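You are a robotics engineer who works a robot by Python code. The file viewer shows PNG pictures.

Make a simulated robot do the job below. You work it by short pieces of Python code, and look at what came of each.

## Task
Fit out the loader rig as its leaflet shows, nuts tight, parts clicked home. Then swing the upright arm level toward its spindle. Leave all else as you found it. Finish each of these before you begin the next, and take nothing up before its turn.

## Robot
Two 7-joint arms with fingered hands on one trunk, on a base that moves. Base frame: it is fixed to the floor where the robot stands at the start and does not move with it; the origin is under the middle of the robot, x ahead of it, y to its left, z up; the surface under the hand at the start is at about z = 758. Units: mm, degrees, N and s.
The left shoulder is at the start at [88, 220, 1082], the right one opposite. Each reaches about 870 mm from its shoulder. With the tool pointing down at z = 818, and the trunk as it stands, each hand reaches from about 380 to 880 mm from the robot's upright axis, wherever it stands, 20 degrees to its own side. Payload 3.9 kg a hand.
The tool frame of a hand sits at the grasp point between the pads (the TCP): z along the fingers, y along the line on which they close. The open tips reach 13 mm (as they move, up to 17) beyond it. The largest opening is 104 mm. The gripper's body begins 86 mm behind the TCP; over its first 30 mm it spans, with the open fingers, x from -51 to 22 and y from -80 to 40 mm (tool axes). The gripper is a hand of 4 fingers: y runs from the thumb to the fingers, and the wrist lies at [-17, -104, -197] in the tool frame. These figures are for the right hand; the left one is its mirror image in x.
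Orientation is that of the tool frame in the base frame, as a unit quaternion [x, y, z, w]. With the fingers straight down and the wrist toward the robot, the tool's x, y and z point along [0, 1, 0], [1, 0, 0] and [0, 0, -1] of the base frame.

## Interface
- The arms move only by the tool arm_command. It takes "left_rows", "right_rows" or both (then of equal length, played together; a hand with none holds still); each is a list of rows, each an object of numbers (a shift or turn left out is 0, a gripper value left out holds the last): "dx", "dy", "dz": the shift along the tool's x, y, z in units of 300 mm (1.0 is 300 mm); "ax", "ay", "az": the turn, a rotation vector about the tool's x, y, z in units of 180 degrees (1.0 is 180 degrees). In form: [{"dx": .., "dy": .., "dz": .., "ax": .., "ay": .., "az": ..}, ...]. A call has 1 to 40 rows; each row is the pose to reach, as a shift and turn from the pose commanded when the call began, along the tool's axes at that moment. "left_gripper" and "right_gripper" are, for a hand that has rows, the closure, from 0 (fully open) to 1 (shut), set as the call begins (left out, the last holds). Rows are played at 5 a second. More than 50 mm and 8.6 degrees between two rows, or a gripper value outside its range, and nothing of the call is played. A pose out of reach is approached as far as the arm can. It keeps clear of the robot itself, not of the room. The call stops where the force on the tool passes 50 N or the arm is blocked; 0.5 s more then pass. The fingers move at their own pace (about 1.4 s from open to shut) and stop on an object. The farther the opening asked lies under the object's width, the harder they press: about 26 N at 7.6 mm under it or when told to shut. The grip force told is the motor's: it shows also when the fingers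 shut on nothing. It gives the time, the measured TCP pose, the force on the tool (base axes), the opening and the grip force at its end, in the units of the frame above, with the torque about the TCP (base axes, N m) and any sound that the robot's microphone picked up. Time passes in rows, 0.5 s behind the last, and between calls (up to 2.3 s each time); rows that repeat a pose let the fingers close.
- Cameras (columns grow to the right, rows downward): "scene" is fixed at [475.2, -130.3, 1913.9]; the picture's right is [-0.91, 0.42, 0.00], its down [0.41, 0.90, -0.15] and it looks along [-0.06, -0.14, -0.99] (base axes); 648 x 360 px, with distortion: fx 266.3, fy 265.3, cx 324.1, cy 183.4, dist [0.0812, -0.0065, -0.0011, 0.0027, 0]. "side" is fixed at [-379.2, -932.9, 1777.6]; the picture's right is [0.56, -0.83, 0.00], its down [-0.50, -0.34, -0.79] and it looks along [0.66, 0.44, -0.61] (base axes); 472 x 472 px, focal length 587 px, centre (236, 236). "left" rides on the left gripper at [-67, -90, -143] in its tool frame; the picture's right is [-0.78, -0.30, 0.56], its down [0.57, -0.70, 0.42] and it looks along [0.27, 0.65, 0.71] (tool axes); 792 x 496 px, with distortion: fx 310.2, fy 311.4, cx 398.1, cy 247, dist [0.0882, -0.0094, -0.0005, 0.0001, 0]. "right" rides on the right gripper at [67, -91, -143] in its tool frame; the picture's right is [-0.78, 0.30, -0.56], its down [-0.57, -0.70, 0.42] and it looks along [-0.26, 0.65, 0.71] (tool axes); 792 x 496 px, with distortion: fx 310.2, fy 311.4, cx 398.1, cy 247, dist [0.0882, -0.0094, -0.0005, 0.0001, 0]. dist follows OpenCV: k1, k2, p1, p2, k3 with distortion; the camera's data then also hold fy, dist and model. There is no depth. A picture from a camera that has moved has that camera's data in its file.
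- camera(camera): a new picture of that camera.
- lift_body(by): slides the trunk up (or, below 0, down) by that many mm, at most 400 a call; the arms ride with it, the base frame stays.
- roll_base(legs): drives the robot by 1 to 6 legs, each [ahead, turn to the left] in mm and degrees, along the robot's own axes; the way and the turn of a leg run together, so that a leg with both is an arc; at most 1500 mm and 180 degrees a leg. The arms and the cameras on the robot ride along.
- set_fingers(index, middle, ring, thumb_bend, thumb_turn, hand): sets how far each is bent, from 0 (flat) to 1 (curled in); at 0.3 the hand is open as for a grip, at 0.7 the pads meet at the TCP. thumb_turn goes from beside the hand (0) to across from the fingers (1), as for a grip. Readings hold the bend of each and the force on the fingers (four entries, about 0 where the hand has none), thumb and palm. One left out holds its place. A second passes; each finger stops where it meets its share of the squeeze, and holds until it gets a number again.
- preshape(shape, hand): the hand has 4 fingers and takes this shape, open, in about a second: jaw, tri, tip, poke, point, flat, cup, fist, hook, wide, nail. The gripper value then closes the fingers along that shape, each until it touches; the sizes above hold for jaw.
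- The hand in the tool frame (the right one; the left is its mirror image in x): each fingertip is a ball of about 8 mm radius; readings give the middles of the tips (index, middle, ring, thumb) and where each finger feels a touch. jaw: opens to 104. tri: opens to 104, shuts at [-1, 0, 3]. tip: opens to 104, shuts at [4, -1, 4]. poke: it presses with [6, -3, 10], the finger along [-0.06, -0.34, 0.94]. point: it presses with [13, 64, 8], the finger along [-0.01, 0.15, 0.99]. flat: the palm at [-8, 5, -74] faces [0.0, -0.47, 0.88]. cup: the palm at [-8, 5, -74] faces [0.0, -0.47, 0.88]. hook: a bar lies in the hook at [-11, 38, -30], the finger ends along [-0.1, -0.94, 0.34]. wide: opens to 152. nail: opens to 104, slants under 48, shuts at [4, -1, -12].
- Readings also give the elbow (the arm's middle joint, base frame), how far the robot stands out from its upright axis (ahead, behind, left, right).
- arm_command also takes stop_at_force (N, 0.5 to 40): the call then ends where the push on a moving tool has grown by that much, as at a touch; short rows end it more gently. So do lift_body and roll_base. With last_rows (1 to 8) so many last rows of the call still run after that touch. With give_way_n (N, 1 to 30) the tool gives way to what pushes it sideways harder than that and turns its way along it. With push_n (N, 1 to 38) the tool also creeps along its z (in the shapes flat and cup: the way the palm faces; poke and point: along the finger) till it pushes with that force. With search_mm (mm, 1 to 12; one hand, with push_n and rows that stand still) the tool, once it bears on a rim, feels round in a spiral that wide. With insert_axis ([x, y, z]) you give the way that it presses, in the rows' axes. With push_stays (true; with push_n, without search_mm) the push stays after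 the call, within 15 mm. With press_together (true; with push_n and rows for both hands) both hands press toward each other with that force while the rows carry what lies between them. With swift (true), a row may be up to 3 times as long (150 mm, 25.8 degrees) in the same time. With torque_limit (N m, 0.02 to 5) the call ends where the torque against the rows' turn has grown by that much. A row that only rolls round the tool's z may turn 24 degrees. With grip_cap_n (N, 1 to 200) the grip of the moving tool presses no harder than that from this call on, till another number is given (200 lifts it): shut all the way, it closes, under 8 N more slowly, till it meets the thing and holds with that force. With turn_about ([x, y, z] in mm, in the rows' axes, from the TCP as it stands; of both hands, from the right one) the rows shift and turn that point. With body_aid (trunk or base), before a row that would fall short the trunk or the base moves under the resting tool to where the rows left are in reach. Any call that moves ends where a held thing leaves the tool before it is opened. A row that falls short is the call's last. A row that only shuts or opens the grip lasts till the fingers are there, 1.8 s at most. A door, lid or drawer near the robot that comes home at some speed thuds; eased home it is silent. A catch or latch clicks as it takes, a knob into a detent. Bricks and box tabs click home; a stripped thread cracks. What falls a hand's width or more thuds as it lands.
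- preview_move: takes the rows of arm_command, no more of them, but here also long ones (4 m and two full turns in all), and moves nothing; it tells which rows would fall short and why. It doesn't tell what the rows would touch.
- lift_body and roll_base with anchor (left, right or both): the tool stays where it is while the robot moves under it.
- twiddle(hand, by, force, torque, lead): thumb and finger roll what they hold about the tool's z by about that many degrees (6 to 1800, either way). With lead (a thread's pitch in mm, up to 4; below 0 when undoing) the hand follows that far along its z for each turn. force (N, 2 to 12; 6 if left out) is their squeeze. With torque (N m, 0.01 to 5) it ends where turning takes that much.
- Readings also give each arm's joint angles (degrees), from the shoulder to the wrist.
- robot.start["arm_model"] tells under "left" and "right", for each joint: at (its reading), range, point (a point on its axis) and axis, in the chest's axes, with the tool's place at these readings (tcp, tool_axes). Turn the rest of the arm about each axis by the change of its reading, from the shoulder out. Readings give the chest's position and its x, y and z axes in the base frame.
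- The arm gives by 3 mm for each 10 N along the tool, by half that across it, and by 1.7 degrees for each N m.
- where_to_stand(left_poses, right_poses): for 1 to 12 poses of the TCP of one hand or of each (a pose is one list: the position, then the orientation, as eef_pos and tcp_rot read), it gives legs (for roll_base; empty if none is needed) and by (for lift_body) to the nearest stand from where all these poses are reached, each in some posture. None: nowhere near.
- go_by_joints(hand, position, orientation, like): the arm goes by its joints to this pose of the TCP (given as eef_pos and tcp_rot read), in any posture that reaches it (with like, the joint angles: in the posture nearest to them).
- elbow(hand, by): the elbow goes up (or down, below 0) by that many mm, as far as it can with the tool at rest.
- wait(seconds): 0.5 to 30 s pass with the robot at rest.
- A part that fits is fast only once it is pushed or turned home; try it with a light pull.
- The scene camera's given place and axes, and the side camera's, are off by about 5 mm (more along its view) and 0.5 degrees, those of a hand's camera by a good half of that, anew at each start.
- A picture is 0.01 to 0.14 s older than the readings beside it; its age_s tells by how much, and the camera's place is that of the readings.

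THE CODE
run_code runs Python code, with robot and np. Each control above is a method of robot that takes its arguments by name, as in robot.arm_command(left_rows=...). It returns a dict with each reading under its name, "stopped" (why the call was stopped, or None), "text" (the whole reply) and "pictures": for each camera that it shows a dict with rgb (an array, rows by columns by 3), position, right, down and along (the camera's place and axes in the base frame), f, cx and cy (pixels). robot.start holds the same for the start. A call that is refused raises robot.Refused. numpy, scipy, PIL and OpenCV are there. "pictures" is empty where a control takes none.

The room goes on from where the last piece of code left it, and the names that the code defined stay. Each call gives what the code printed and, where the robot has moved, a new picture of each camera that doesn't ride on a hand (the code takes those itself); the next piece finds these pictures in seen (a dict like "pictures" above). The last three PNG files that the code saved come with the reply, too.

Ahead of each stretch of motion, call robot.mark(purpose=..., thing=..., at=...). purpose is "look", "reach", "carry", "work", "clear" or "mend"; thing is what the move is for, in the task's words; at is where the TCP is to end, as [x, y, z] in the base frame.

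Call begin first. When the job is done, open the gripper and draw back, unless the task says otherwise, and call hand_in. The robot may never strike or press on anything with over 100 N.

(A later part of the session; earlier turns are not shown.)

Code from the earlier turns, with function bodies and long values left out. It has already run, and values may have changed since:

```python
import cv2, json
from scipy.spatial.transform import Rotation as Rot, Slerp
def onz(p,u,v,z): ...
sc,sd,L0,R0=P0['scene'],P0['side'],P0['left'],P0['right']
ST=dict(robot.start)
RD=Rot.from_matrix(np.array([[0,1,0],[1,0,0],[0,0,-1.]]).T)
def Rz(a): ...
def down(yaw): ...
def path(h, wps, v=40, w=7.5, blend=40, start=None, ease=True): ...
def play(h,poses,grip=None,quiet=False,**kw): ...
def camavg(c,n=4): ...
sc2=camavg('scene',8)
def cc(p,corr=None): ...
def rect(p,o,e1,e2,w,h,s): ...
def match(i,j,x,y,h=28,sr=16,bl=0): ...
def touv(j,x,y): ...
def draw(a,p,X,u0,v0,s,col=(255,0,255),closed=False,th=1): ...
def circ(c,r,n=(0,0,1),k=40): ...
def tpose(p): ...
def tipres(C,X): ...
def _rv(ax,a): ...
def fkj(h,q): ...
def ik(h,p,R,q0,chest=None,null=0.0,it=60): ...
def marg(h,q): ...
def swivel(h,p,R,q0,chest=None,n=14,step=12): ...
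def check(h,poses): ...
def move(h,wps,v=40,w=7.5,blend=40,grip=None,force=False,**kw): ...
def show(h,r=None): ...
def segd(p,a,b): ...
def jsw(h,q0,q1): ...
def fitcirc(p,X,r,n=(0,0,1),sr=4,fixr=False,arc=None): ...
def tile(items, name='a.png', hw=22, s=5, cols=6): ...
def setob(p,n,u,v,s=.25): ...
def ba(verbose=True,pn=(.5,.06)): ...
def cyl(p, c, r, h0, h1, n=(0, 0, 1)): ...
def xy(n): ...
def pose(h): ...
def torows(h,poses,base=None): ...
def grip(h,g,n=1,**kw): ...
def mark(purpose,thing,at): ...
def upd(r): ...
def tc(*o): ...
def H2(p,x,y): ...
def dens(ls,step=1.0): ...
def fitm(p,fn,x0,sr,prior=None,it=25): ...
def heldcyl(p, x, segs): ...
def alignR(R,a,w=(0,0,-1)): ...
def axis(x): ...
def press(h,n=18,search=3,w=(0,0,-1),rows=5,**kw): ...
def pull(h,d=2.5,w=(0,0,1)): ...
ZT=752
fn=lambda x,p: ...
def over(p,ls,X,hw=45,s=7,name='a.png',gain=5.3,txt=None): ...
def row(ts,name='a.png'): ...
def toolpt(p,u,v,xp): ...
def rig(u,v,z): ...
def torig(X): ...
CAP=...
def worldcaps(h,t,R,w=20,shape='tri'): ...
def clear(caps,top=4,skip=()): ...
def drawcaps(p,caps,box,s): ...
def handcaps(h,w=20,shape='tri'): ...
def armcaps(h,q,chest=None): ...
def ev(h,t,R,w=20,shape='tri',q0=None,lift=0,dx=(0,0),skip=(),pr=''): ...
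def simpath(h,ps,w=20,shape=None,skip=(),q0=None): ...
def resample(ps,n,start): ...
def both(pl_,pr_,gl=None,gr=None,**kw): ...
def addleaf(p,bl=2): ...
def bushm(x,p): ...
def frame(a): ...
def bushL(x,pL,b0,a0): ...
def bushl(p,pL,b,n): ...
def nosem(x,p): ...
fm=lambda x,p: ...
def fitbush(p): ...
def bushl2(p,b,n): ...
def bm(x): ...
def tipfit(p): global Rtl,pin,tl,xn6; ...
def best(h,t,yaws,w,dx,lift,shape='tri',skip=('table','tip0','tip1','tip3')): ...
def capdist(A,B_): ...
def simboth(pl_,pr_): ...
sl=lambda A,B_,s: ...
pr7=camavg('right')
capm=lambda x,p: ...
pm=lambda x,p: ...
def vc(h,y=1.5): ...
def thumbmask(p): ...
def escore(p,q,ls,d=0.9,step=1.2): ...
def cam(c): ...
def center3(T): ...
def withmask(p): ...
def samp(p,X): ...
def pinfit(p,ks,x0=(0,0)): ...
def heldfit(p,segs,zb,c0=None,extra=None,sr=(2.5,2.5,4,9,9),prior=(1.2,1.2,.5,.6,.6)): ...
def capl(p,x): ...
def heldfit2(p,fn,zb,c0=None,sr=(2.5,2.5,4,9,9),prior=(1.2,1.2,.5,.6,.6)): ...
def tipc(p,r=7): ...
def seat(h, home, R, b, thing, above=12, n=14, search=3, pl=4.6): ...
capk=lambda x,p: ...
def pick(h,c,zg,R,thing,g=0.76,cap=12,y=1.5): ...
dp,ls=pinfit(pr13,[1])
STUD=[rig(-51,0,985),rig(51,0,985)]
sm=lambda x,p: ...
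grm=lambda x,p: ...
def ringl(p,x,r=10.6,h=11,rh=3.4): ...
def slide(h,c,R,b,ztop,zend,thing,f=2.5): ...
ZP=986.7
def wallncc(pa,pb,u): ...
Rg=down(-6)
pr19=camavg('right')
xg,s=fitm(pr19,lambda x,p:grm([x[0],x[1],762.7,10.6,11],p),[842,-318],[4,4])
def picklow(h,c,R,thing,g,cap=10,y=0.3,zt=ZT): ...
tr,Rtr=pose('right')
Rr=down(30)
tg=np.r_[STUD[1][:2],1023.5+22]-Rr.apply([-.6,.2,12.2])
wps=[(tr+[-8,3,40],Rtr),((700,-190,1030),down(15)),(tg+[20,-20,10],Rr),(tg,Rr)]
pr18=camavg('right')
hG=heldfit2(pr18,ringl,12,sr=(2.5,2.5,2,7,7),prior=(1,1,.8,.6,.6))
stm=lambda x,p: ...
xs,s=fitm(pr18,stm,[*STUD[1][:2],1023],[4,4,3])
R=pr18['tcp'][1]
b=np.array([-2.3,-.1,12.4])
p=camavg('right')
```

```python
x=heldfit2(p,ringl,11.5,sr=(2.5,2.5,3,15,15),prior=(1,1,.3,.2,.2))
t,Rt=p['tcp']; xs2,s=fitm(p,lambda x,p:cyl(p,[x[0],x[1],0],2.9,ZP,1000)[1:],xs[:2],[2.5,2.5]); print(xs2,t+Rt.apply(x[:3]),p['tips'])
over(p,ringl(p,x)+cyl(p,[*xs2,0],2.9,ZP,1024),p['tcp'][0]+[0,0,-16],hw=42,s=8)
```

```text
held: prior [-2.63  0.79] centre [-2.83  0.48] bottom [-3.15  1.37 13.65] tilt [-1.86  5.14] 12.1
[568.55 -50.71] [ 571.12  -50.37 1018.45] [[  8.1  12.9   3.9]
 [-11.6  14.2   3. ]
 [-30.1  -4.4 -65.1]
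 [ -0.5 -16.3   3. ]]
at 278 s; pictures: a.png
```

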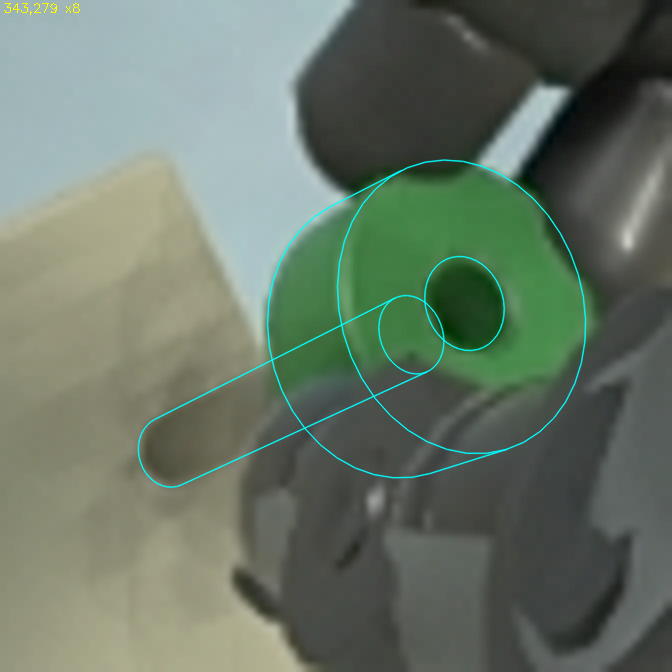

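```python
t,R=pose('right'); d=t[2]-12.4-ZP
r=play('right',[(t-[0,0,k],R) for k in [2,4.5,8,12,17,22,27,d-2,d,d+1.5]],stop_at_force=4); t,R=pose('right'); print(t+R.apply(b))
p=camavg('right'); over(p,[],p['tcp'][0]+[0,0,-10],hw=45,s=4)
```

```text
right pos [567.96 -47.71 999.66] z [0.002, 0.002, -1.0] yaw 29.9 F [3.5, 0.4, 0.8] w 13.7 gf 10.3 t 280.9
[569.04 -49.73 987.26]
at 281 s; pictures: scene, side, a.png
```

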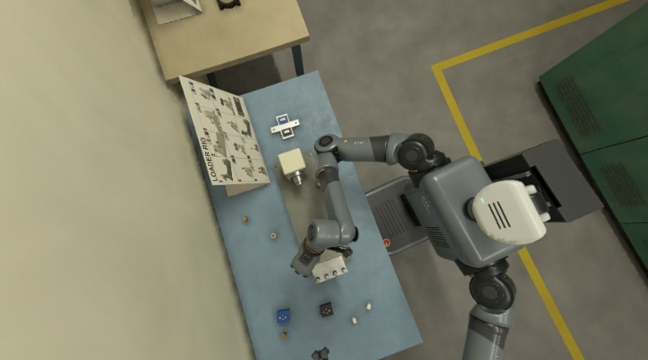

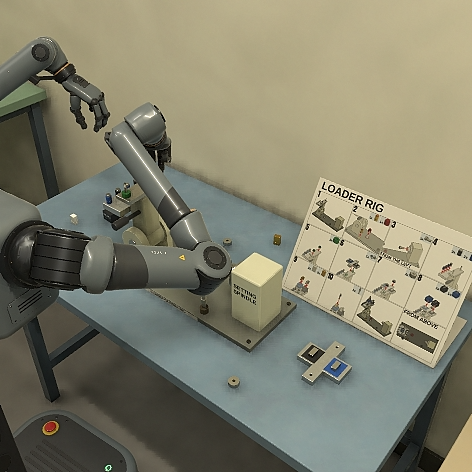

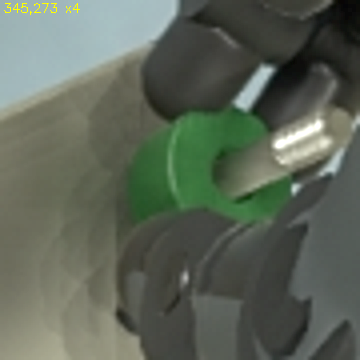

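```python
tr,Rtr=pose('right'); mark('clear','green spacer (step 5)',tr+[0,0,48]); grip('right',0.68)
def topview(p,c,z,hw=90,s=4):
    a,_=rect(cc(p),np.array([c[0]+hw,c[1]+hw,z]),np.array([0,-1.,0]),np.array([-1.,0,0]),2*hw,2*hw,s); a=np.clip(a.astype(float)**0.75*4.6,0,255).astype(np.uint8).copy()
    for k in range(-hw//20*20+20,hw,20):
        cv2.putText(a,str(int(c[1]-k)),(int((hw+k)*s)-14,12),0,0.35,(255,255,0),1); cv2.line(a,(int((hw+k)*s),14),(int((hw+k)*s),20),(255,255,0))
        cv2.putText(a,str(int(c[0]-k)),(2,int((hw+k)*s)+4),0,0.35,(255,255,0),1); cv2.line(a,(26,int((hw+k)*s)),(32,int((hw+k)*s)),(255,255,0))
    return a
row([topview(p,(450,-606),764,90,2.8) for p in(pr7,sd,sc2)])
```

```text
right pos [567.28 -48.47 998.22] z [0.001, 0.001, -1.0] yaw 29.9 F [0.5, -0.2, -0.4] w 33.2 gf 0.1 t 282.3
  tips [[9.4, 24.3, 4.4], [-10.2, 25.3, 3.4], [-30.1, -6.8, -54.4], [0.3, -24.3, 3.7]] ff [0.0, 0.0, 0.0, 0.0, 0.1, 0.0]
at 282 s; pictures: scene, side, a.png
```

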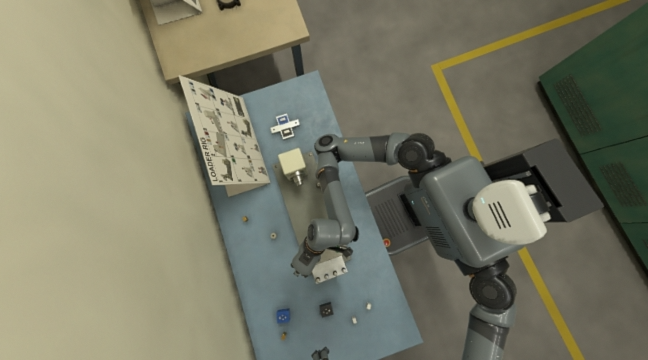

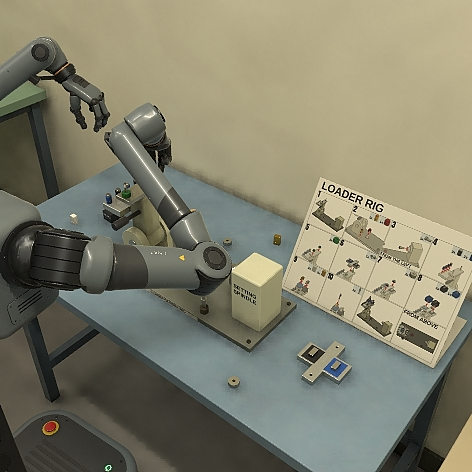

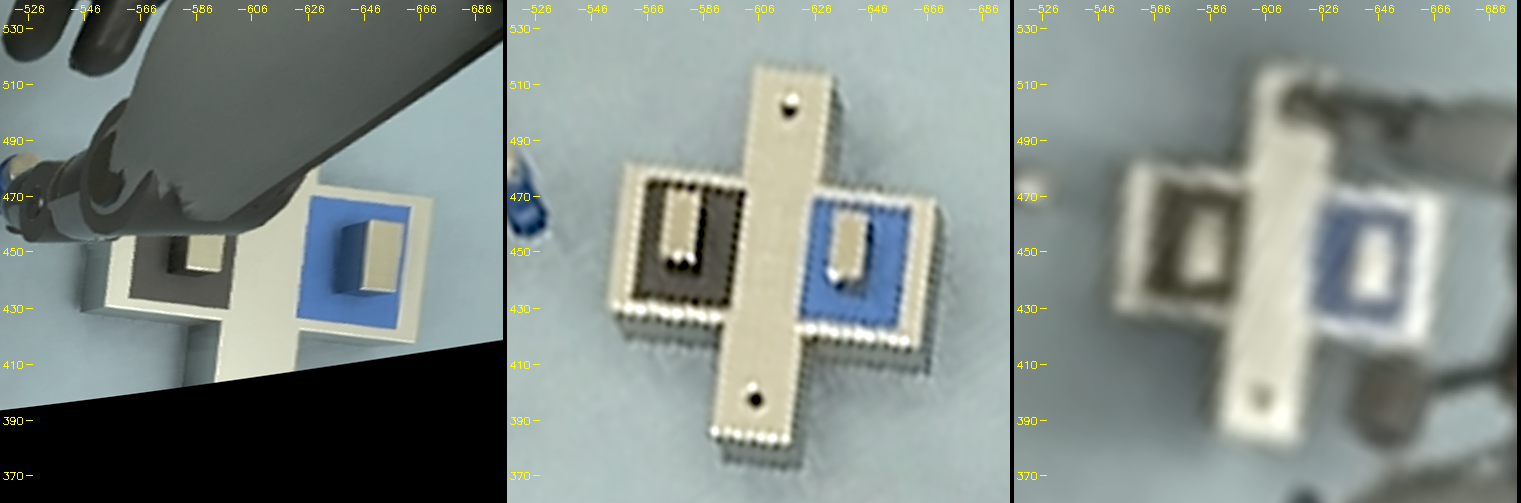

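```python
tr,Rtr=pose('right')
mark('reach','cross plate (step 6)',[560,-330,1060])
move('right',[(tr+[0,0,66],Rtr),((580,-300,1060),down(15))],v=42,blend=14)
r=upd(robot.roll_base(legs=[[-35,0]])); print(ST['robot x, y, heading'],ST['chest position'],ST['right_joint angles'])
CAP['g1']=(STUD[0]+[0,0,5],STUD[0]+[0,0,6],10);CAP['g2']=(STUD[1]+[0,0,5],STUD[1]+[0,0,6],10)
np.set_printoptions(precision=0)
for lift in(0,100):
  ch=np.array(ST['chest position'])+[0,0,lift]
  for q0 in([20,90,-70,100,-60,-70,160],[20,90,-70,100,110,70,0]):
    print('lift',lift)
    for q,e,ps in swivel('right',np.array([450,-610,764.]),down(-96.5),ik('right',np.array([450,-610,764.]),down(-96.5),q0,ch,null=1,it=100)[0],ch,n=5,step=14): print(np.round(q),round(e),ps[3],clear(armcaps('right',q,ch),2))
np.set_printoptions(precision=2)
```

```text
right pos [ 579.48 -299.01 1059.26] z [-0.002, 0.003, -1.0] yaw 14.8 F [0.5, 0.2, 0.8] w 33.2 gf 0.0 t 284.7
  q [34.0, 64.0, 2.0, 120.0, 71.0, -97.0, 25.0]
[2.6, 0.8, 0.1] [1.8, 0.7, 1095.6] [33.9, 64.3, 1.6, 120.2, 70.8, -97.3, 25.0]
lift 0
[  88.   97. -130.  103.   61.  -64.  134.] 0 [ 168. -490. 1177.] [('wrist', 'spindle', 2), ('fore', 'spindle', 7)]
[  75.   98. -114.  104.   60.  -67.  132.] 0 [ 158. -496. 1164.] [('wrist', 'spindle', 0), ('fore', 'spindle', 5)]
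[ 61.  99. -99. 104.  59. -69. 131.] 0 [ 150. -500. 1153.] [('wrist', 'spindle', -1), ('fore', 'spindle', 4)]
[ 48.  99. -83. 104.  58. -71. 129.] 0 [ 143. -503. 1141.] [('wrist', 'spindle', -2), ('fore', 'spindle', 3)]
[ 34.  97. -67. 103.  56. -74. 128.] 0 [ 135. -506. 1128.] [('wrist', 'spindle', -4), ('fore', 'spindle', 1)]
[ 21.  95. -52. 102.  54. -77. 126.] 0 [ 127. -508. 1110.] [('wrist', 'spindle', -6), ('fore', 'spindle', -1)]
[ 10.  90. -36. 101.  50. -81. 123.] 0 [ 116. -510. 1084.] [('wrist', 'spindle', -10), ('fore', 'spindle', -5)]
[  2.  82. -23. 100.  44. -86. 118.] 0 [ 104. -507. 1046.] [('wrist', 'spindle', -15), ('fore', 'spindle', -10)]
[ -1.  72. -13.  98.  35. -92. 111.] 0 [  97. -495.  998.] [('wrist', 'spindle', -21), ('fore', 'spindle', -16)]
[ -1.  60.  -4.  96.  24. -97. 102.] 0 [  97. -472.  949.] [('wrist', 'spindle', -25), ('fore', 'spindle', -20)]
[   1.   49.    3.   94.   12. -100.   93.] 0 [ 107. -440.  907.] [('wrist', 'spindle', -26), ('fore', 'spindle', -21)]
lift 0
[  99.  110. -113.  129.  164.   95.  -46.] 451 [ 108. -495. 1195.] [('wrist', 'spindle', 84), ('wrist', 'nose', 131)]
lift 100
[  67.   85. -120.   92.   57.  -56.  142.] 0 [ 209. -484. 1221.] [('wrist', 'spindle', 11), ('fore', 'spindle', 16)]
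[  55.   86. -104.   92.   54.  -60.  139.] 0 [ 191. -492. 1204.] [('wrist', 'spindle', 7), ('fore', 'spindle', 12)]
[ 43.  86. -88.  92.  52. -64. 136.] 0 [ 175. -497. 1186.] [('wrist', 'spindle', 4), ('fore', 'spindle', 9)]
[ 31.  85. -72.  91.  48. -68. 132.] 0 [ 160. -500. 1166.] [('wrist', 'spindle', 1), ('fore', 'spindle', 6)]
[ 20.  81. -56.  90.  44. -72. 128.] 0 [ 144. -500. 1141.] [('wrist', 'spindle', -4), ('fore', 'spindle', 1)]
[ 10.  75. -41.  89.  38. -76. 123.] 0 [ 128. -495. 1110.] [('wrist', 'spindle', -9), ('fore', 'spindle', -4)]
[  4.  67. -28.  87.  30. -81. 116.] 0 [ 114. -482. 1072.] [('wrist', 'spindle', -16), ('fore', 'spindle', -11)]
[  1.  57. -16.  85.  21. -85. 108.] 0 [ 106. -459. 1031.] [('wrist', 'spindle', -22), ('fore', 'spindle', -17)]
[  1.  46.  -6.  83.  10. -87.  99.] 0 [ 107. -428.  994.] [('wrist', 'spindle', -25), ('fore', 'spindle', -20)]
[  3.  36.   4.  80.  -2. -87.  90.] 0 [ 116. -392.  963.] [('wrist', 'spindle', -26), ('fore', 'spindle', -21)]
[  6.  26.  14.  78. -14. -86.  82.] 0 [ 134. -352.  943.] [('wrist', 'spindle', -25), ('fore', 'spindle', -23)]
lift 100
[   6.   24.   34.   84.  164.   86. -118.] 0 [ 130. -356.  944.] [('wrist', 'spindle', 33), ('fore', 'spindle', 86)]
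[   9.   18.   41.   86.  157.   84. -124.] 0 [ 145. -328.  934.] [('wrist', 'spindle', 33), ('fore', 'spindle', 81)]
[  16.    9.   51.   88.  147.   79. -133.] 0 [ 173. -285.  929.] [('wrist', 'spindle', 33), ('fore', 'spindle', 73)]
[  24.    2.   63.   90.  138.   73. -141.] 0 [ 207. -248.  937.] [('wrist', 'spindle', 33), ('fore', 'spindle', 66)]
[  33.   -4.   75.   91.  130.   66. -148.] 0 [ 242. -217.  956.] [('wrist', 'spindle', 33), ('fore', 'spindle', 60)]
[  44.   -6.   88.   92.  123.   59. -154.] 0 [ 277. -196.  984.] [('wrist', 'spindle', 33), ('fore', 'spindle', 57)]
[  54.   -6.  102.   93.  117.   50. -160.] 0 [ 309. -184. 1019.] [('wrist', 'spindle', 33), ('fore', 'spindle', 55)]
[  65.   -4.  115.   93.  111.   41. -165.] 0 [ 338. -183. 1059.] [('wrist', 'spindle', 33), ('fore', 'spindle', 55)]
[  74.    2.  128.   93.  106.   32. -170.] 0 [ 361. -193. 1104.] [('wrist', 'spindle', 33), ('fore', 'spindle', 55)]
at 286 s; pictures: scene, side
```

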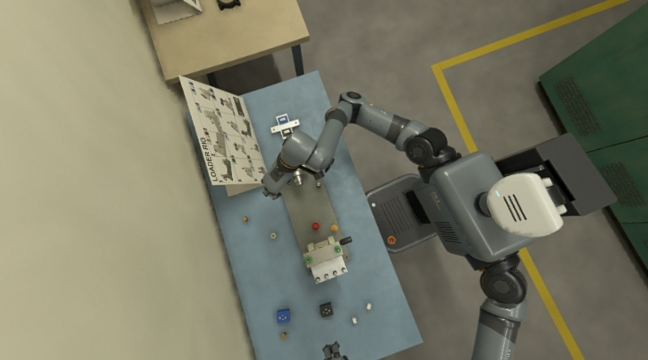

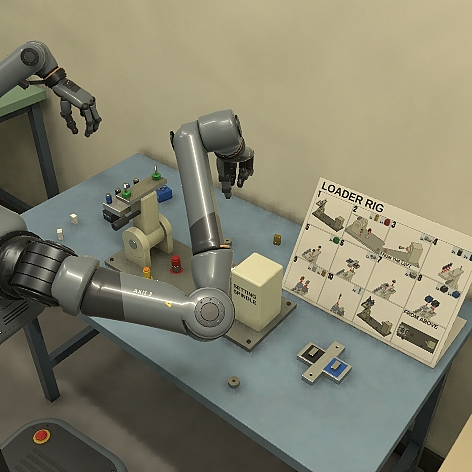

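```python
np.set_printoptions(precision=0)
for lift in(0,100,200,300):
  ch=np.array(ST['chest position'])+[0,0,lift]
  for z in(1050,1000):
    q=np.array(ST['right_joint angles'])
    for yaw in np.linspace(15,174.6,9): q,e,ps=ik('right',np.array([519,-46,z]),down(yaw),q,ch,null=1,it=40)
    print(lift,z,np.round(q),round(e),ps[3],marg('right',q).min().round(),clear(armcaps('right',q,ch),1))
  q,e,ps=ik('right',np.array([450,-610,752]),down(-6.5),[20,80,-50,100,30,-20,70],ch,null=1,it=80); print('   pick',np.round(q),round(e),ps[3],clear(armcaps('right',q,ch),1))
np.set_printoptions(precision=2)
```

```text
0 1050 [ 104.   39.  -75.   69.  142. -115. -109.] 4 [ 361. -268. 1216.] 0.0 [('wrist', 'stud2', 141)]
0 1000 [  98.   39.  -73.   74.  137. -112. -109.] 0 [ 368. -278. 1185.] 3.0 [('wrist', 'stud2', 92)]
   pick [ 17. 109. -60. 100. 103. -10.   6.] 0 [  96. -502. 1172.] [('wrist', 'spindle', 105)]
100 1050 [  93.   38.  -74.   76.  132. -108. -111.] 0 [ 372. -283. 1260.] 7.0 [('wrist', 'stud2', 141)]
100 1000 [  88.   37.  -75.   77.  128. -105. -113.] 0 [ 374. -284. 1234.] 10.0 [('wrist', 'stud2', 92)]
   pick [ 14.  93. -70.  84.  37.   4.  63.] 0 [ 111. -511. 1189.] [('wrist', 'table', 111)]
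200 1050 [  83.   35.  -76.   76.  123. -102. -115.] 0 [ 376. -281. 1306.] 13.0 [('wrist', 'stud2', 141)]
200 1000 [  79.   32.  -77.   74.  119. -100. -117.] 0 [ 375. -274. 1277.] 15.0 [('wrist', 'stud2', 92)]
   pick [ 13.  73. -69.  62.  30.   8.  63.] 0 [ 129. -489. 1194.] [('wrist', 'table', 111)]
300 1050 [  74.   28.  -77.   69.  114.  -98. -120.] 0 [ 372. -263. 1348.] 17.0 [('wrist', 'stud2', 141)]
300 1000 [  70.   23.  -77.   62.  109.  -96. -124.] 0 [ 366. -245. 1318.] 19.0 [('wrist', 'stud2', 92)]
   pick [  27.   40. -135.   13.   83.   31.   65.] 22 [ 210. -404. 1212.] [('wrist', 'table', 115)]
at 286 s; pictures: none, as the robot has not moved
```

```python
Rp=down(-6.5-33); cP=np.array([449.7,-610.5,764.5])
q=ev('right',cP+Rp.apply([0,7,0])-[0,0,0.5],Rp,96,skip=('table',))
wps=[((490,-560,1000),down(-25)),(cP+Rp.apply([0,7,0])+[0,0,110],Rp),(cP+Rp.apply([0,7,0])+[0,0,55],Rp)]
simpath('right',path('right',wps,v=40),96)
mark('reach','cross plate (step 6)',wps[-1][0])
move('right',wps,v=40,grip=0.0)
qn=np.array(ST['right_joint angles']); print(clear(armcaps('right',qn)), ST['right_fingertips'])
q,e,_=ik('right',cP+Rp.apply([0,7,0]),Rp,qn); print(np.round(q),clear(armcaps('right',q)))
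pr20=camavg('right')
def rectl(c,R,u0,u1,v0,v1,z): return np.array([c+R.apply([u,v,z]) for u,v in[(u0,v0),(u1,v0),(u1,v1),(u0,v1),(u0,v0)]])
PD=dict(L=66,W=14.5,PL=26,PV=56,T=12.5,H=51.5,BV=30,BL=12.3,BW=5.6,BH=8)
def platel(c,R,d=PD,boss=True):
    L,W,A,Bv=d['L'],d['W'],d['PL'],d['PV']
    o=[(L,W),(A,W),(A,Bv),(-A,Bv),(-A,W),(-L,W),(-L,-W),(-A,-W),(-A,-Bv),(A,-Bv),(A,-W),(L,-W),(L,W)]
    ls=[np.array([c+R.apply([u,v,0]) for u,v in o])]+[circ(c+R.apply([k*d['H'],0,0]),3.4,R.apply([0,0,1])) for k in(-1,1)]
    if boss: ls+=[rectl(c,R,-d['BL'],d['BL'],k*d['BV']-d['BW'],k*d['BV']+d['BW'],d['BH']) for k in(-1,1)]
    return ls
xP,s=fitm([pr20],lambda x,p:platel(np.array([x[0],x[1],764.5]),Rz(x[2]),boss=False),[449.7,-610.5,-6.5],[4,4,3]); print(xP,s)
over(pr20,platel(np.array([*xP[:2],764.5]),Rz(xP[2])),cP,hw=(130,130),s=4,gain=4.6)
```

```text
[-14, 50, 17, 102, 31, -66, 38] e0 m42 el [35.0, -449.0, 917.0] [('cam', 'spindle', 34), ('wrist', 'spindle', 53), ('fore', 'spindle', 58)]
sim right 14 rows [(56, 'tip0', 'table', 13), (56, 'tip1', 'table', 13), (93, 'cam', 'spindle', 11)] margin 23 [-22, 66, 18, 107, 42, -65, 47]
right pos [ 452.46 -613.41  820.03] z [-0.001, 0.004, -1.0] yaw -39.5 F [-0.9, -0.1, 0.4] w 101.2 gf 0.1 t 289.4
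  q [-11.0, 48.0, 24.0, 106.0, 32.0, -76.0, 33.0]
[('wrist', 'spindle', 85), ('fore', 'spindle', 90), ('fore', 'table', 156), ('wrist', 'nose', 173)] [[11.2, 57.5, 2.2], [-10.3, 59.8, 3.8], [-29.9, -6.7, -54.1], [-0.4, -61.1, 1.2]]
[-11.  45.  19. 101.  28. -69.  33.] [('wrist', 'spindle', 51), ('fore', 'spindle', 56), ('wrist', 'table', 123), ('fore', 'table', 127)]
[ 449.39 -608.01   -6.73] 12.362729482391119
at 289 s; pictures: scene, side, a.png
```

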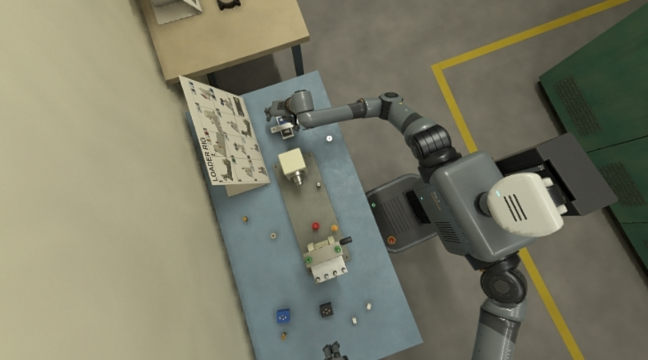

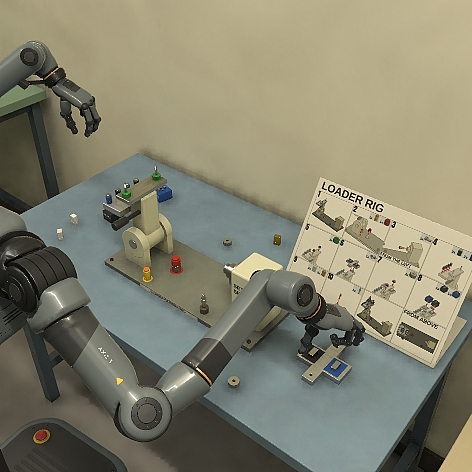

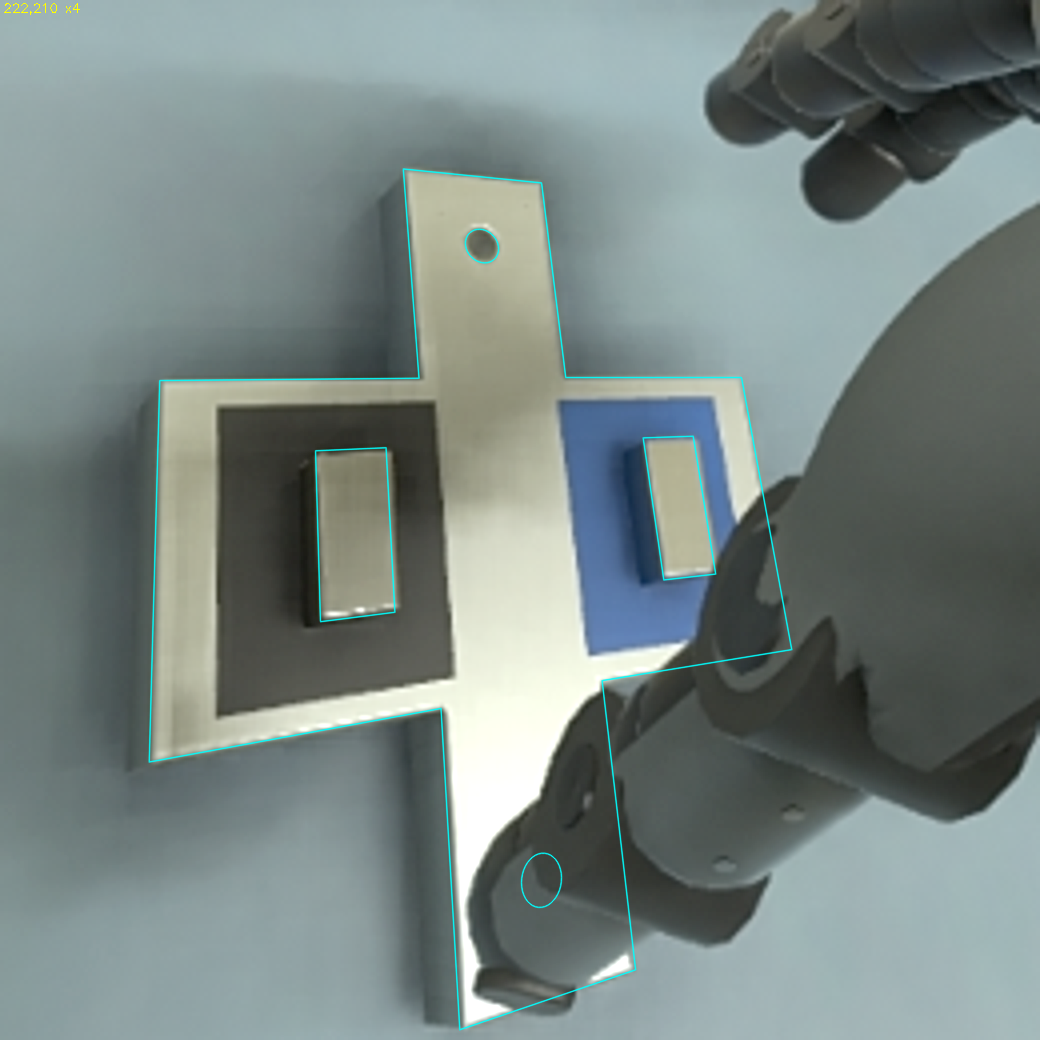

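```python
Rp=down(xP[2]-33); c=np.r_[xP[:2],0]+Rp.apply([0,9.5,0])-Rp.apply(vc('right',0))*[1,1,0]+Rp.apply([0,0,0])
picklow('right',c+Rp.apply([vc('right',0)[0],0,0])*2*[1,1,0],Rp,'cross plate (step 6)',0.0,cap=22,y=0)
r=grip('right',1.0,n=3)
pr21=camavg('right'); t,Rt=pr21['tcp']
def plateheld(x,p,boss=True):
    t,Rt=p['tcp']; return platel(t+Rt.apply(x[:3]),Rt*Rot.from_euler('xy',x[4:6],degrees=True)*RD.inv()*Rz(x[3]),boss=boss)
hP,s=fitm(pr21,plateheld,[0,-9.5,t[2]-764.5,33,0,0],[4,4,2,4,3,3],prior=[0,0,.7,0,.7,.7],it=40); print(hP,s,pr21['tips'],ST['right_finger forces'])
over(pr21,plateheld(hP,pr21),t+[-15,0,0],hw=(160,165),s=3,gain=4.6)
```

```text
right pos [ 457.43 -614.37  761.77] z [0.0, -0.005, -1.0] yaw -39.8 F [-0.5, 0.2, 0.4] w 101.2 gf 0.0 t 293.2
  > stopped in row 11 (right hand): the force on the tool changed by as much as was asked; the commanded pose now lies on the row's line, as far along as the tool got
right pos [ 457.87 -614.55  762.26] z [0.001, -0.006, -1.0] yaw -39.8 F [0.0, -0.4, 2.0] w 85.1 gf 0.1 t 294.5
  tips [[11.2, 51.1, 4.1], [-10.4, 42.9, 4.0], [-29.9, -6.7, -54.1], [0.0, -53.1, 3.0]] ff [0.1, 1.6, 0.0, 0.1, 0.1, 0.0]
  touch [None, [-11.5, 43.1, 13.0], None, None]
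right pos [ 457.5  -614.27  762.02] z [0.0, -0.005, -1.0] yaw -39.7 F [-0.6, -0.2, 1.4] w 79.8 gf 21.4 t 296.2
  tips [[10.9, 47.2, 5.4], [-11.1, 33.9, 3.8], [-30.5, -5.7, -61.5], [-0.5, -48.3, 3.6]] ff [8.1, 10.8, 0.1, 0.1, 18.7, 0.1]
[ -1.3  -10.36  -2.26  32.24   0.7    1.08] 11.564334038925915 [[ 10.9  47.2   5.4]
 [-11.1  33.9   3.8]
 [-30.5  -5.7 -61.5]
 [ -0.5 -48.3   3.6]] [8.1, 10.8, 0.1, 0.1, 18.7, 0.1]
at 296 s; pictures: scene, side, a.png
```

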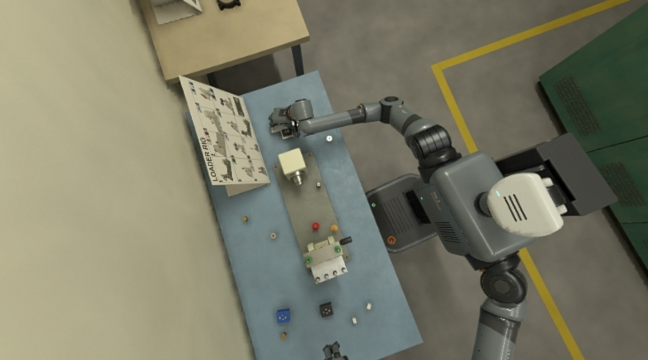

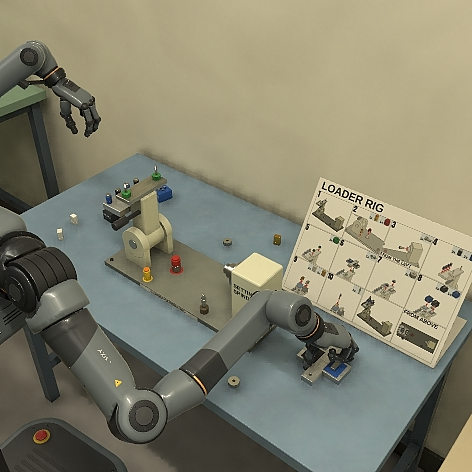

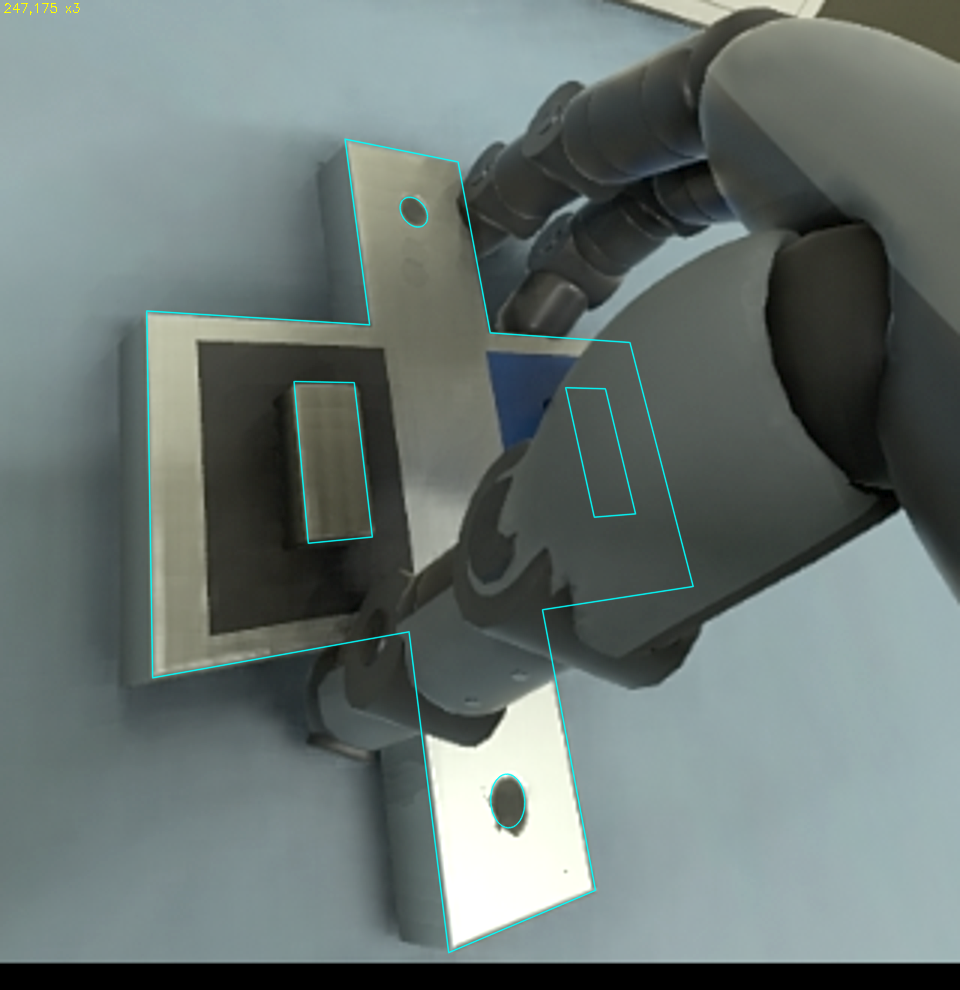

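```python
mark('carry','cross plate (step 6)',[519,-46,1075])
t,Rt=pose('right')
r=play('right',[(t+[0,0,d],Rt) for d in(4,12,22,26)]); print(ST['right_finger forces'],ST['right_fingertips'])
pr22=camavg('right')
hP2,s=fitm(pr22,plateheld,hP,[3,3,3,3,6,6],it=40); print(hP2,s)
over(pr22,plateheld(hP2,pr22),t+[-15,0,26],hw=(160,165),s=2,gain=4.6)
```

```text
right pos [ 457.89 -615.12  788.46] z [0.002, -0.004, -1.0] yaw -39.9 F [-0.3, -0.5, -3.3] w 79.9 gf 21.4 t 297.4
[8.8, 10.3, 0.0, 0.1, 18.6, 0.1] [[10.9, 47.2, 5.4], [-11.1, 33.9, 3.8], [-30.3, -5.7, -64.4], [-0.5, -48.3, 3.6]]
[ -1.24 -10.06  -1.54  32.19   0.84   1.2 ] 11.589878276254376
at 297 s; pictures: scene, side, a.png
```

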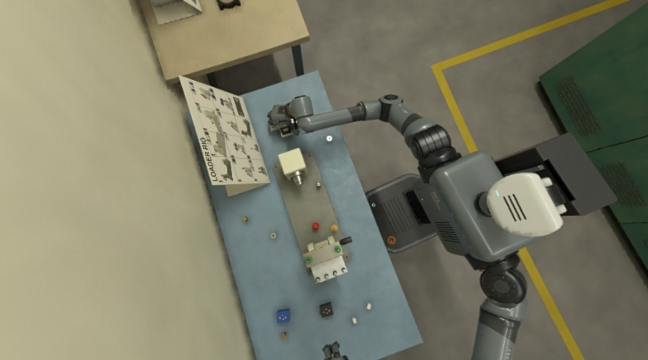

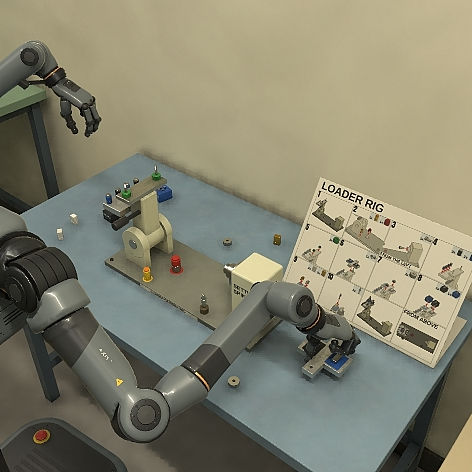

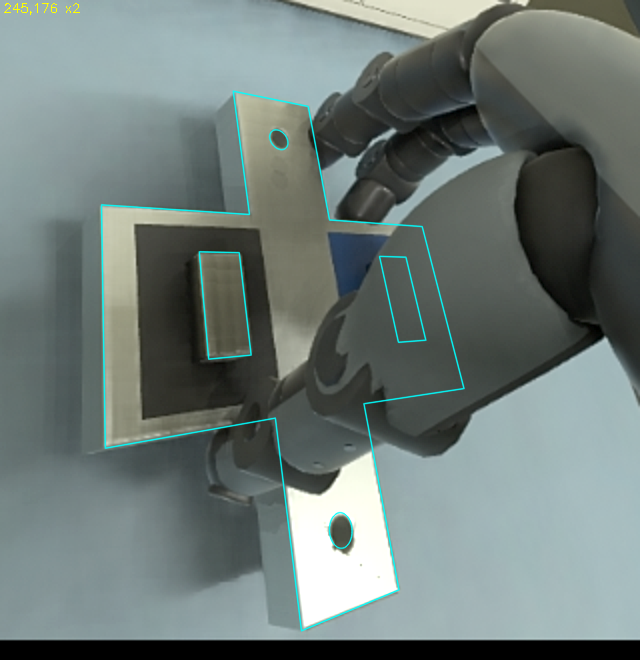

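```python
r=upd(robot.lift_body(by=170)); show('right',r)
yawF=174.6-hP2[3]; Rf=down(yawF); cS=(STUD[0]+STUD[1])/2; cS[2]=0
tg=cS+[0,0,1024+12.5+30]-Rf.apply(hP2[:3])
wps=[((500,-400,1045),down(25)),((515,-170,1085),down(100)),(tg+[0,-8,10],down(yawF-8)),(tg,Rf)]
ps=path('right',wps,v=40,w=8,blend=60); simpath('right',ps,80)
print(len(ps),np.degrees((pose('right')[1].inv()*Rf).magnitude()))
assert check('right',ps)
r=play('right',ps[:14]); print(ST['right_joint angles']); assert not r['stopped']
assert check('right',ps[14:])
r=play('right',ps[14:]); print(ST['right_joint angles'],ST['right_finger forces'])
pr23=camavg('right')
hP3,s=fitm(pr23,plateheld,hP2,[2,2,2,2,4,4],it=40); print(hP3,s)
ls=plateheld(hP3,pr23)+sum([cyl(pr23,[*S_[:2],0],2.9,ZP+11,1024)+cyl(pr23,[*S_[:2],0],10.6,ZP,ZP+11) for S_ in STUD],[])
over(pr23,ls,pr23['tcp'][0]+[15,-10,-20],hw=(170,175),s=3,gain=4.3)
```

```text
right pos [ 457.19 -616.23  957.23] z [0.001, -0.005, -1.0] yaw -39.9 F [0.2, -0.5, -1.9] w 79.8 gf 21.2 t 300.1
sim right 25 rows [(37, 'tip0', 'stud1', 24), (41, 'tip3', 'stud2', 24), (50, 'tip1', 'stud1', 21)] margin 20 [71, 43, -56, 90, 118, -95, -80]
25 177.72780409555648
PREVIEW right hand would fall short: row 25 (row 25: the arm would meet the robot's body; short by 1.0 mm and 98.0 degrees; another posture of the arm reaches the last pose; with body_aid the robot looks for a place from which the rows are in reach)
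Traceback (most recent call last):
  File "code113", line 8, in <module>
    assert check('right',ps)
           ~~~~~^^^^^^^^^^^^
AssertionError
at 300 s; pictures: scene, side
```

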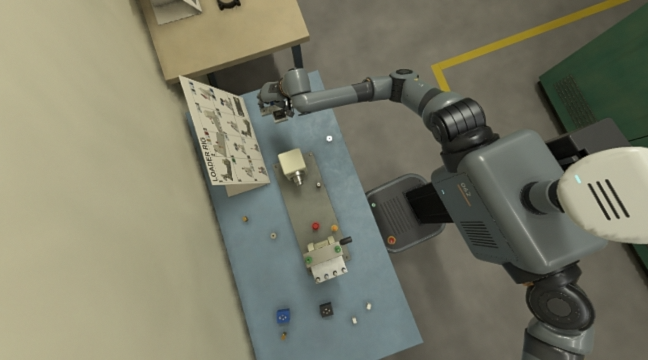

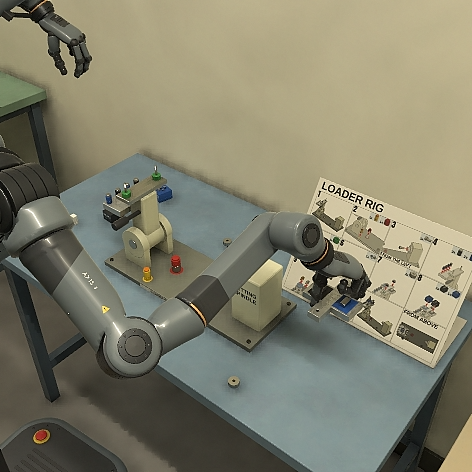

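```python
assert check('right',ps[:24])
r=play('right',ps[:14]); print(ST['right_joint angles']); assert not r['stopped']
assert check('right',ps[14:])
r=play('right',ps[14:]); print(ST['right_joint angles'],ST['right_finger forces'])
pr23=camavg('right')
hP3,s=fitm(pr23,plateheld,hP2,[2,2,2,2,4,4],it=40); print(hP3,s)
ls=plateheld(hP3,pr23)+sum([cyl(pr23,[*S_[:2],0],2.9,ZP+11,1024)+cyl(pr23,[*S_[:2],0],10.6,ZP,ZP+11) for S_ in STUD],[])
over(pr23,ls,pr23['tcp'][0]+[15,-10,-20],hw=(170,175),s=3,gain=4.3)
```

```text
right pos [ 508.95 -280.62 1066.74] z [0.003, 0.001, -1.0] yaw 63.9 F [-0.2, 1.0, -3.0] w 79.5 gf 21.9 t 303.4
[15.1, 57.6, 2.1, 117.3, 87.8, -87.0, -29.6]
right pos [ 509.84  -37.9  1065.88] z [-0.004, 0.004, -1.0] yaw 142.2 F [-0.1, -0.7, -2.9] w 79.2 gf 22.4 t 306.2
[62.3, 36.3, -42.7, 89.9, 108.4, -103.6, -75.6] [8.7, 9.8, 0.0, 0.1, 18.8, 0.1]
[-1.81 -9.93 -0.7  31.74  1.37  1.01] 11.116302048678913
at 306 s; pictures: scene, side, a.png
```

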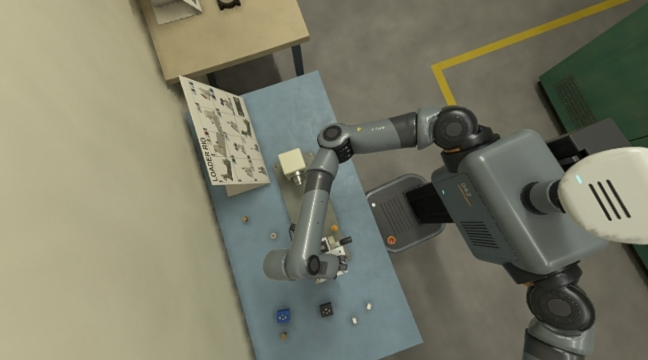

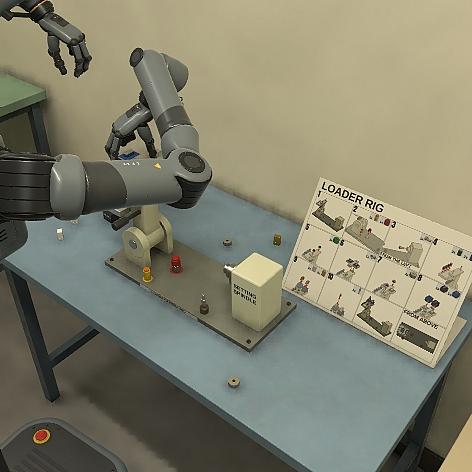

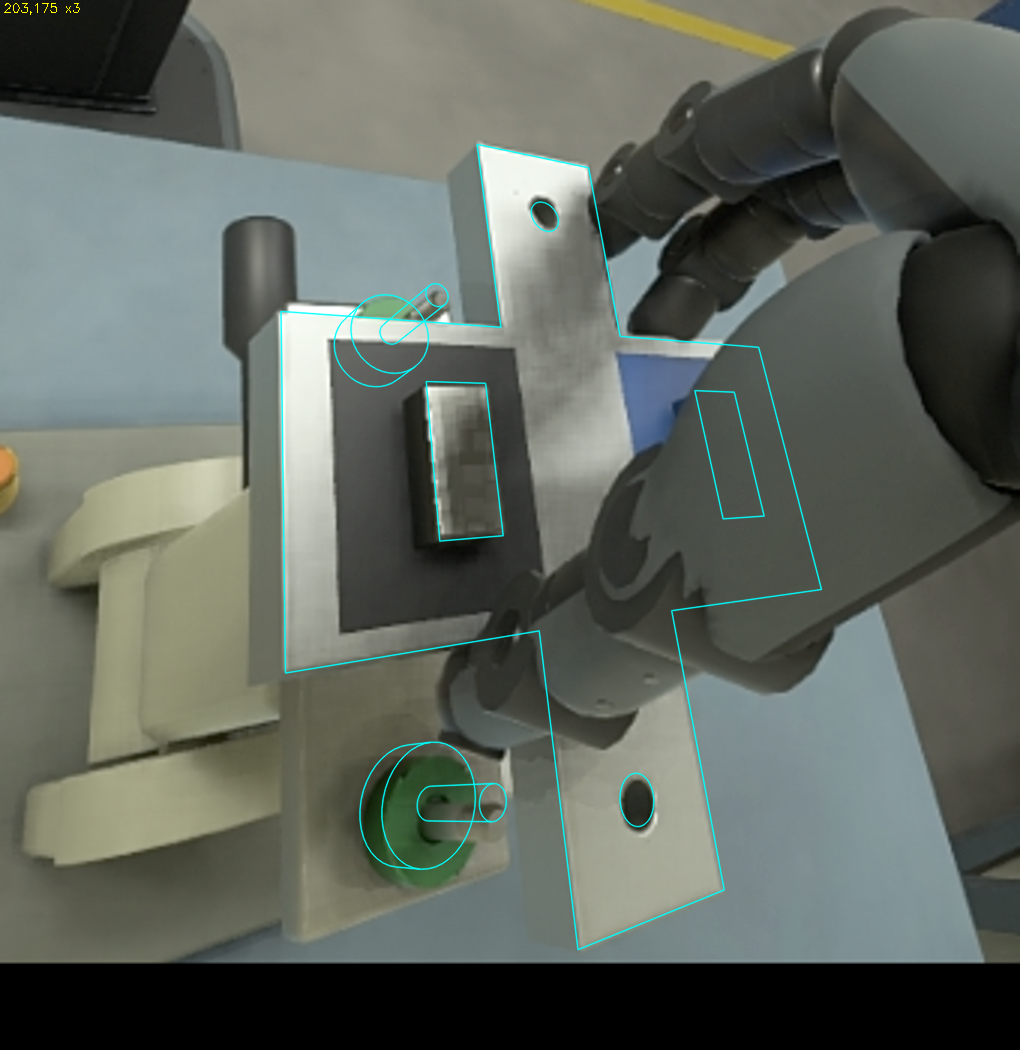

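```python
p=pr23; t,Rt=p['tcp']
# refine the plate's sizes in the picture where it lay flat on the table
def dd(x): d=dict(PD); d.update(L=x[0],W=x[1],PL=x[2],PV=x[3],H=x[4],BV=x[5]); return d
t21,R21=pr21['tcp']; c21=t21+R21.apply(hP[:3]); y21=np.degrees(np.arctan2(*R21.apply([0,1,0])[1::-1]))+hP[3]
x,s=fitm(pr21,lambda x,p:platel(np.array([x[6],x[7],764.5]),Rz(x[8]),dd(x)),[66,14.5,26,56,52,30,c21[0],c21[1],y21],[1.5,1,1,1.5,1.5,1,2,2,1.5],it=50); print(x,s); PD.update(dd(x))
print('flat pose in tool',R21.inv().apply([x[6],x[7],764.5]-t21),R21.inv().apply([0,0,-1]))
hP3,s=fitm(p,plateheld,hP3,[2,2,2,2,3,3],it=50); print(hP3,s)
Rpl=Rt*Rot.from_euler('xy',hP3[4:6],degrees=True)*RD.inv()*Rz(hP3[3]); cpl=t+Rt.apply(hP3[:3]); print('normal',Rpl.apply([0,0,1]))
HO=[fitcirc(p,cpl+Rpl.apply([k*PD['H'],0,0]),3.6,Rpl.apply([0,0,1]),sr=1.5,fixr=True)[0] for k in(1,-1)]; print('holes',HO,np.linalg.norm(HO[0]-HO[1]))
sm2=lambda x,p,k: (cyl(p,[x[0],x[1],0],2.9,ZP+(22 if k==0 else 11),1024)+(cyl(p,[x[0],x[1],0],10.6,ZP,ZP+11) if k else []))
SS=[fitm(p,lambda x,p:sm2(x,p,k),STUD[k][:2],[4,4])[0] for k in(0,1)]; print('studs',SS,np.linalg.norm(SS[0]-SS[1]))
row([over(p,sm2(SS[k],p,k)+[circ(HO[k],3.6)],(np.r_[SS[k],1015]+HO[k])/2,hw=(60,38),s=6,name=None,gain=4.3) for k in(0,1)])
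```

```text
[  65.66   13.73   26.     55.73   52.     29.22  448.65 -608.25   -7.64] 11.860483967997206
flat pose in tool [ -1.04 -10.65  -2.51] [ 0. -0.  1.]
[ -1.29 -10.32  -1.19  31.62   1.21  -0.27] 11.37310502232404
normal [-0.02  0.01  1.  ]
holes [array([ 466.54,  -36.97, 1066.18]), array([ 570.34,  -48.81, 1067.83])] 104.49052048922174
studs [array([472.48, -43.69]), array([572.63, -49.96])] 100.34630566239491
at 306 s; pictures: a.png
```

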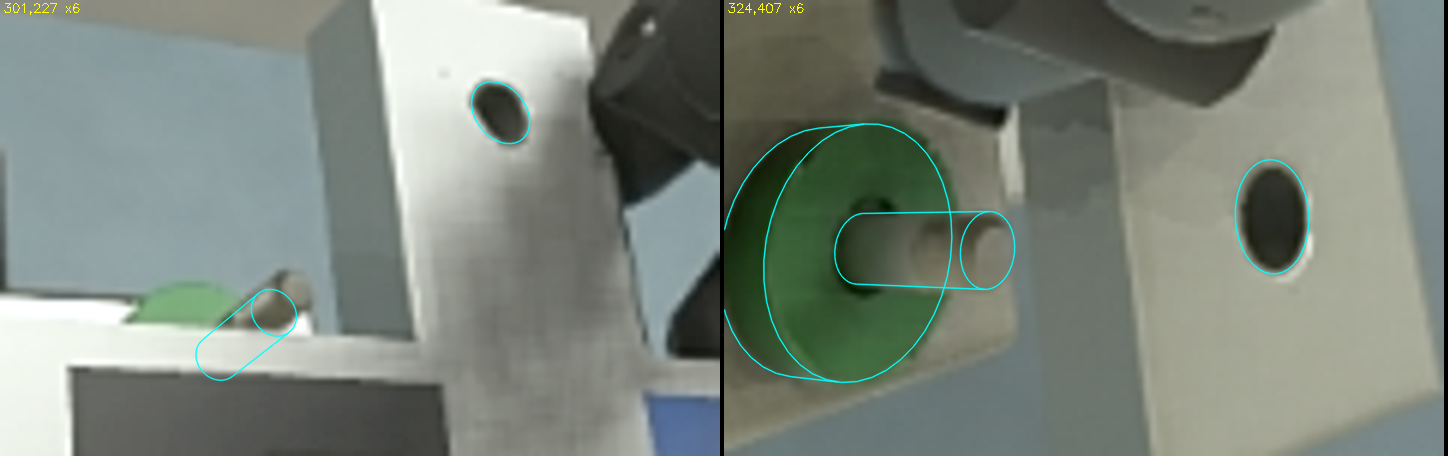

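```python
for z in(1021,1022.5,1024):
    a=onz(cc(p),301+292/6-.5,227+290/6-.5,z); b_=onz(cc(p),324+268/6-.5,407+254/6-.5,z); print(z,a,b_,np.linalg.norm(a-b_),np.degrees(np.arctan2(*(b_-a)[1::-1])))
for z in(985,986.7): print(z,fitm(p,lambda x,p:cyl(p,[x[0],x[1],0],10.6,z,z+11),SS[1],[3,3]))
```

```text
1021 [ 468.61  -38.98 1021.  ] [ 573.61  -47.97 1021.  ] 105.38783371359632 -4.893523428671184
1022.5 [ 469.17  -39.86 1022.5 ] [ 573.34  -48.78 1022.5 ] 104.54549145773261 -4.893523428671182
1024 [ 469.74  -40.75 1024.  ] [ 573.06  -49.6  1024.  ] 103.7031492018688 -4.893523428671179
985 (array([572.91, -48.71]), np.float64(13.190571461694269))
986.7 (array([572.65, -49.49]), np.float64(13.498166919630506))
at 306 s; pictures: none, as the robot has not moved
```

```python
o=cc(p)['position']; k=104/np.linalg.norm(HO[0]-HO[1]); Hh=[o+(h_-o)*k for h_ in HO]
SA=onz(cc(p),301+292/6-.5,227+290/6-.5,1023.5); SB=onz(cc(p),324+268/6-.5,407+254/6-.5,1023.5)
dy=np.degrees(np.arctan2(*(SB-SA)[1::-1])-np.arctan2(*(Hh[1]-Hh[0])[1::-1])); print(dy)
nT=Rt.inv().apply(-Rpl.apply([0,0,1]))*.7+np.array([0,0,.3])
Rn=alignR(Rz(dy)*Rt,nT); bP=Rt.inv().apply((Hh[0]+Hh[1])/2-t)+nT*12.5; print(bP)
z=slide('right',(SA+SB)/2,Rn,bP,1023.5,ZP+11,'cross plate (step 6)',f=4)
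p=camavg('right'); over(p,[],p['tcp'][0]+[15,-10,-5],hw=(140,170),s=2.5,gain=4.3)
```

```text
1.6129857964627803
[ -1.03 -10.42  10.65]
right pos [ 511.    -39.65 1032.82] z [-0.009, 0.005, -1.0] yaw 144.0 F [0.1, 2.0, -4.4] w 79.0 gf 21.9 t 308.7
  > stopped in row 7 (right hand): the force on the tool changed by as much as was asked; the commanded pose now lies on the row's line, as far along as the tool got
  bottom z 1022.1 [-1.42 -0.  ]
at 309 s; pictures: scene, side, a.png
```

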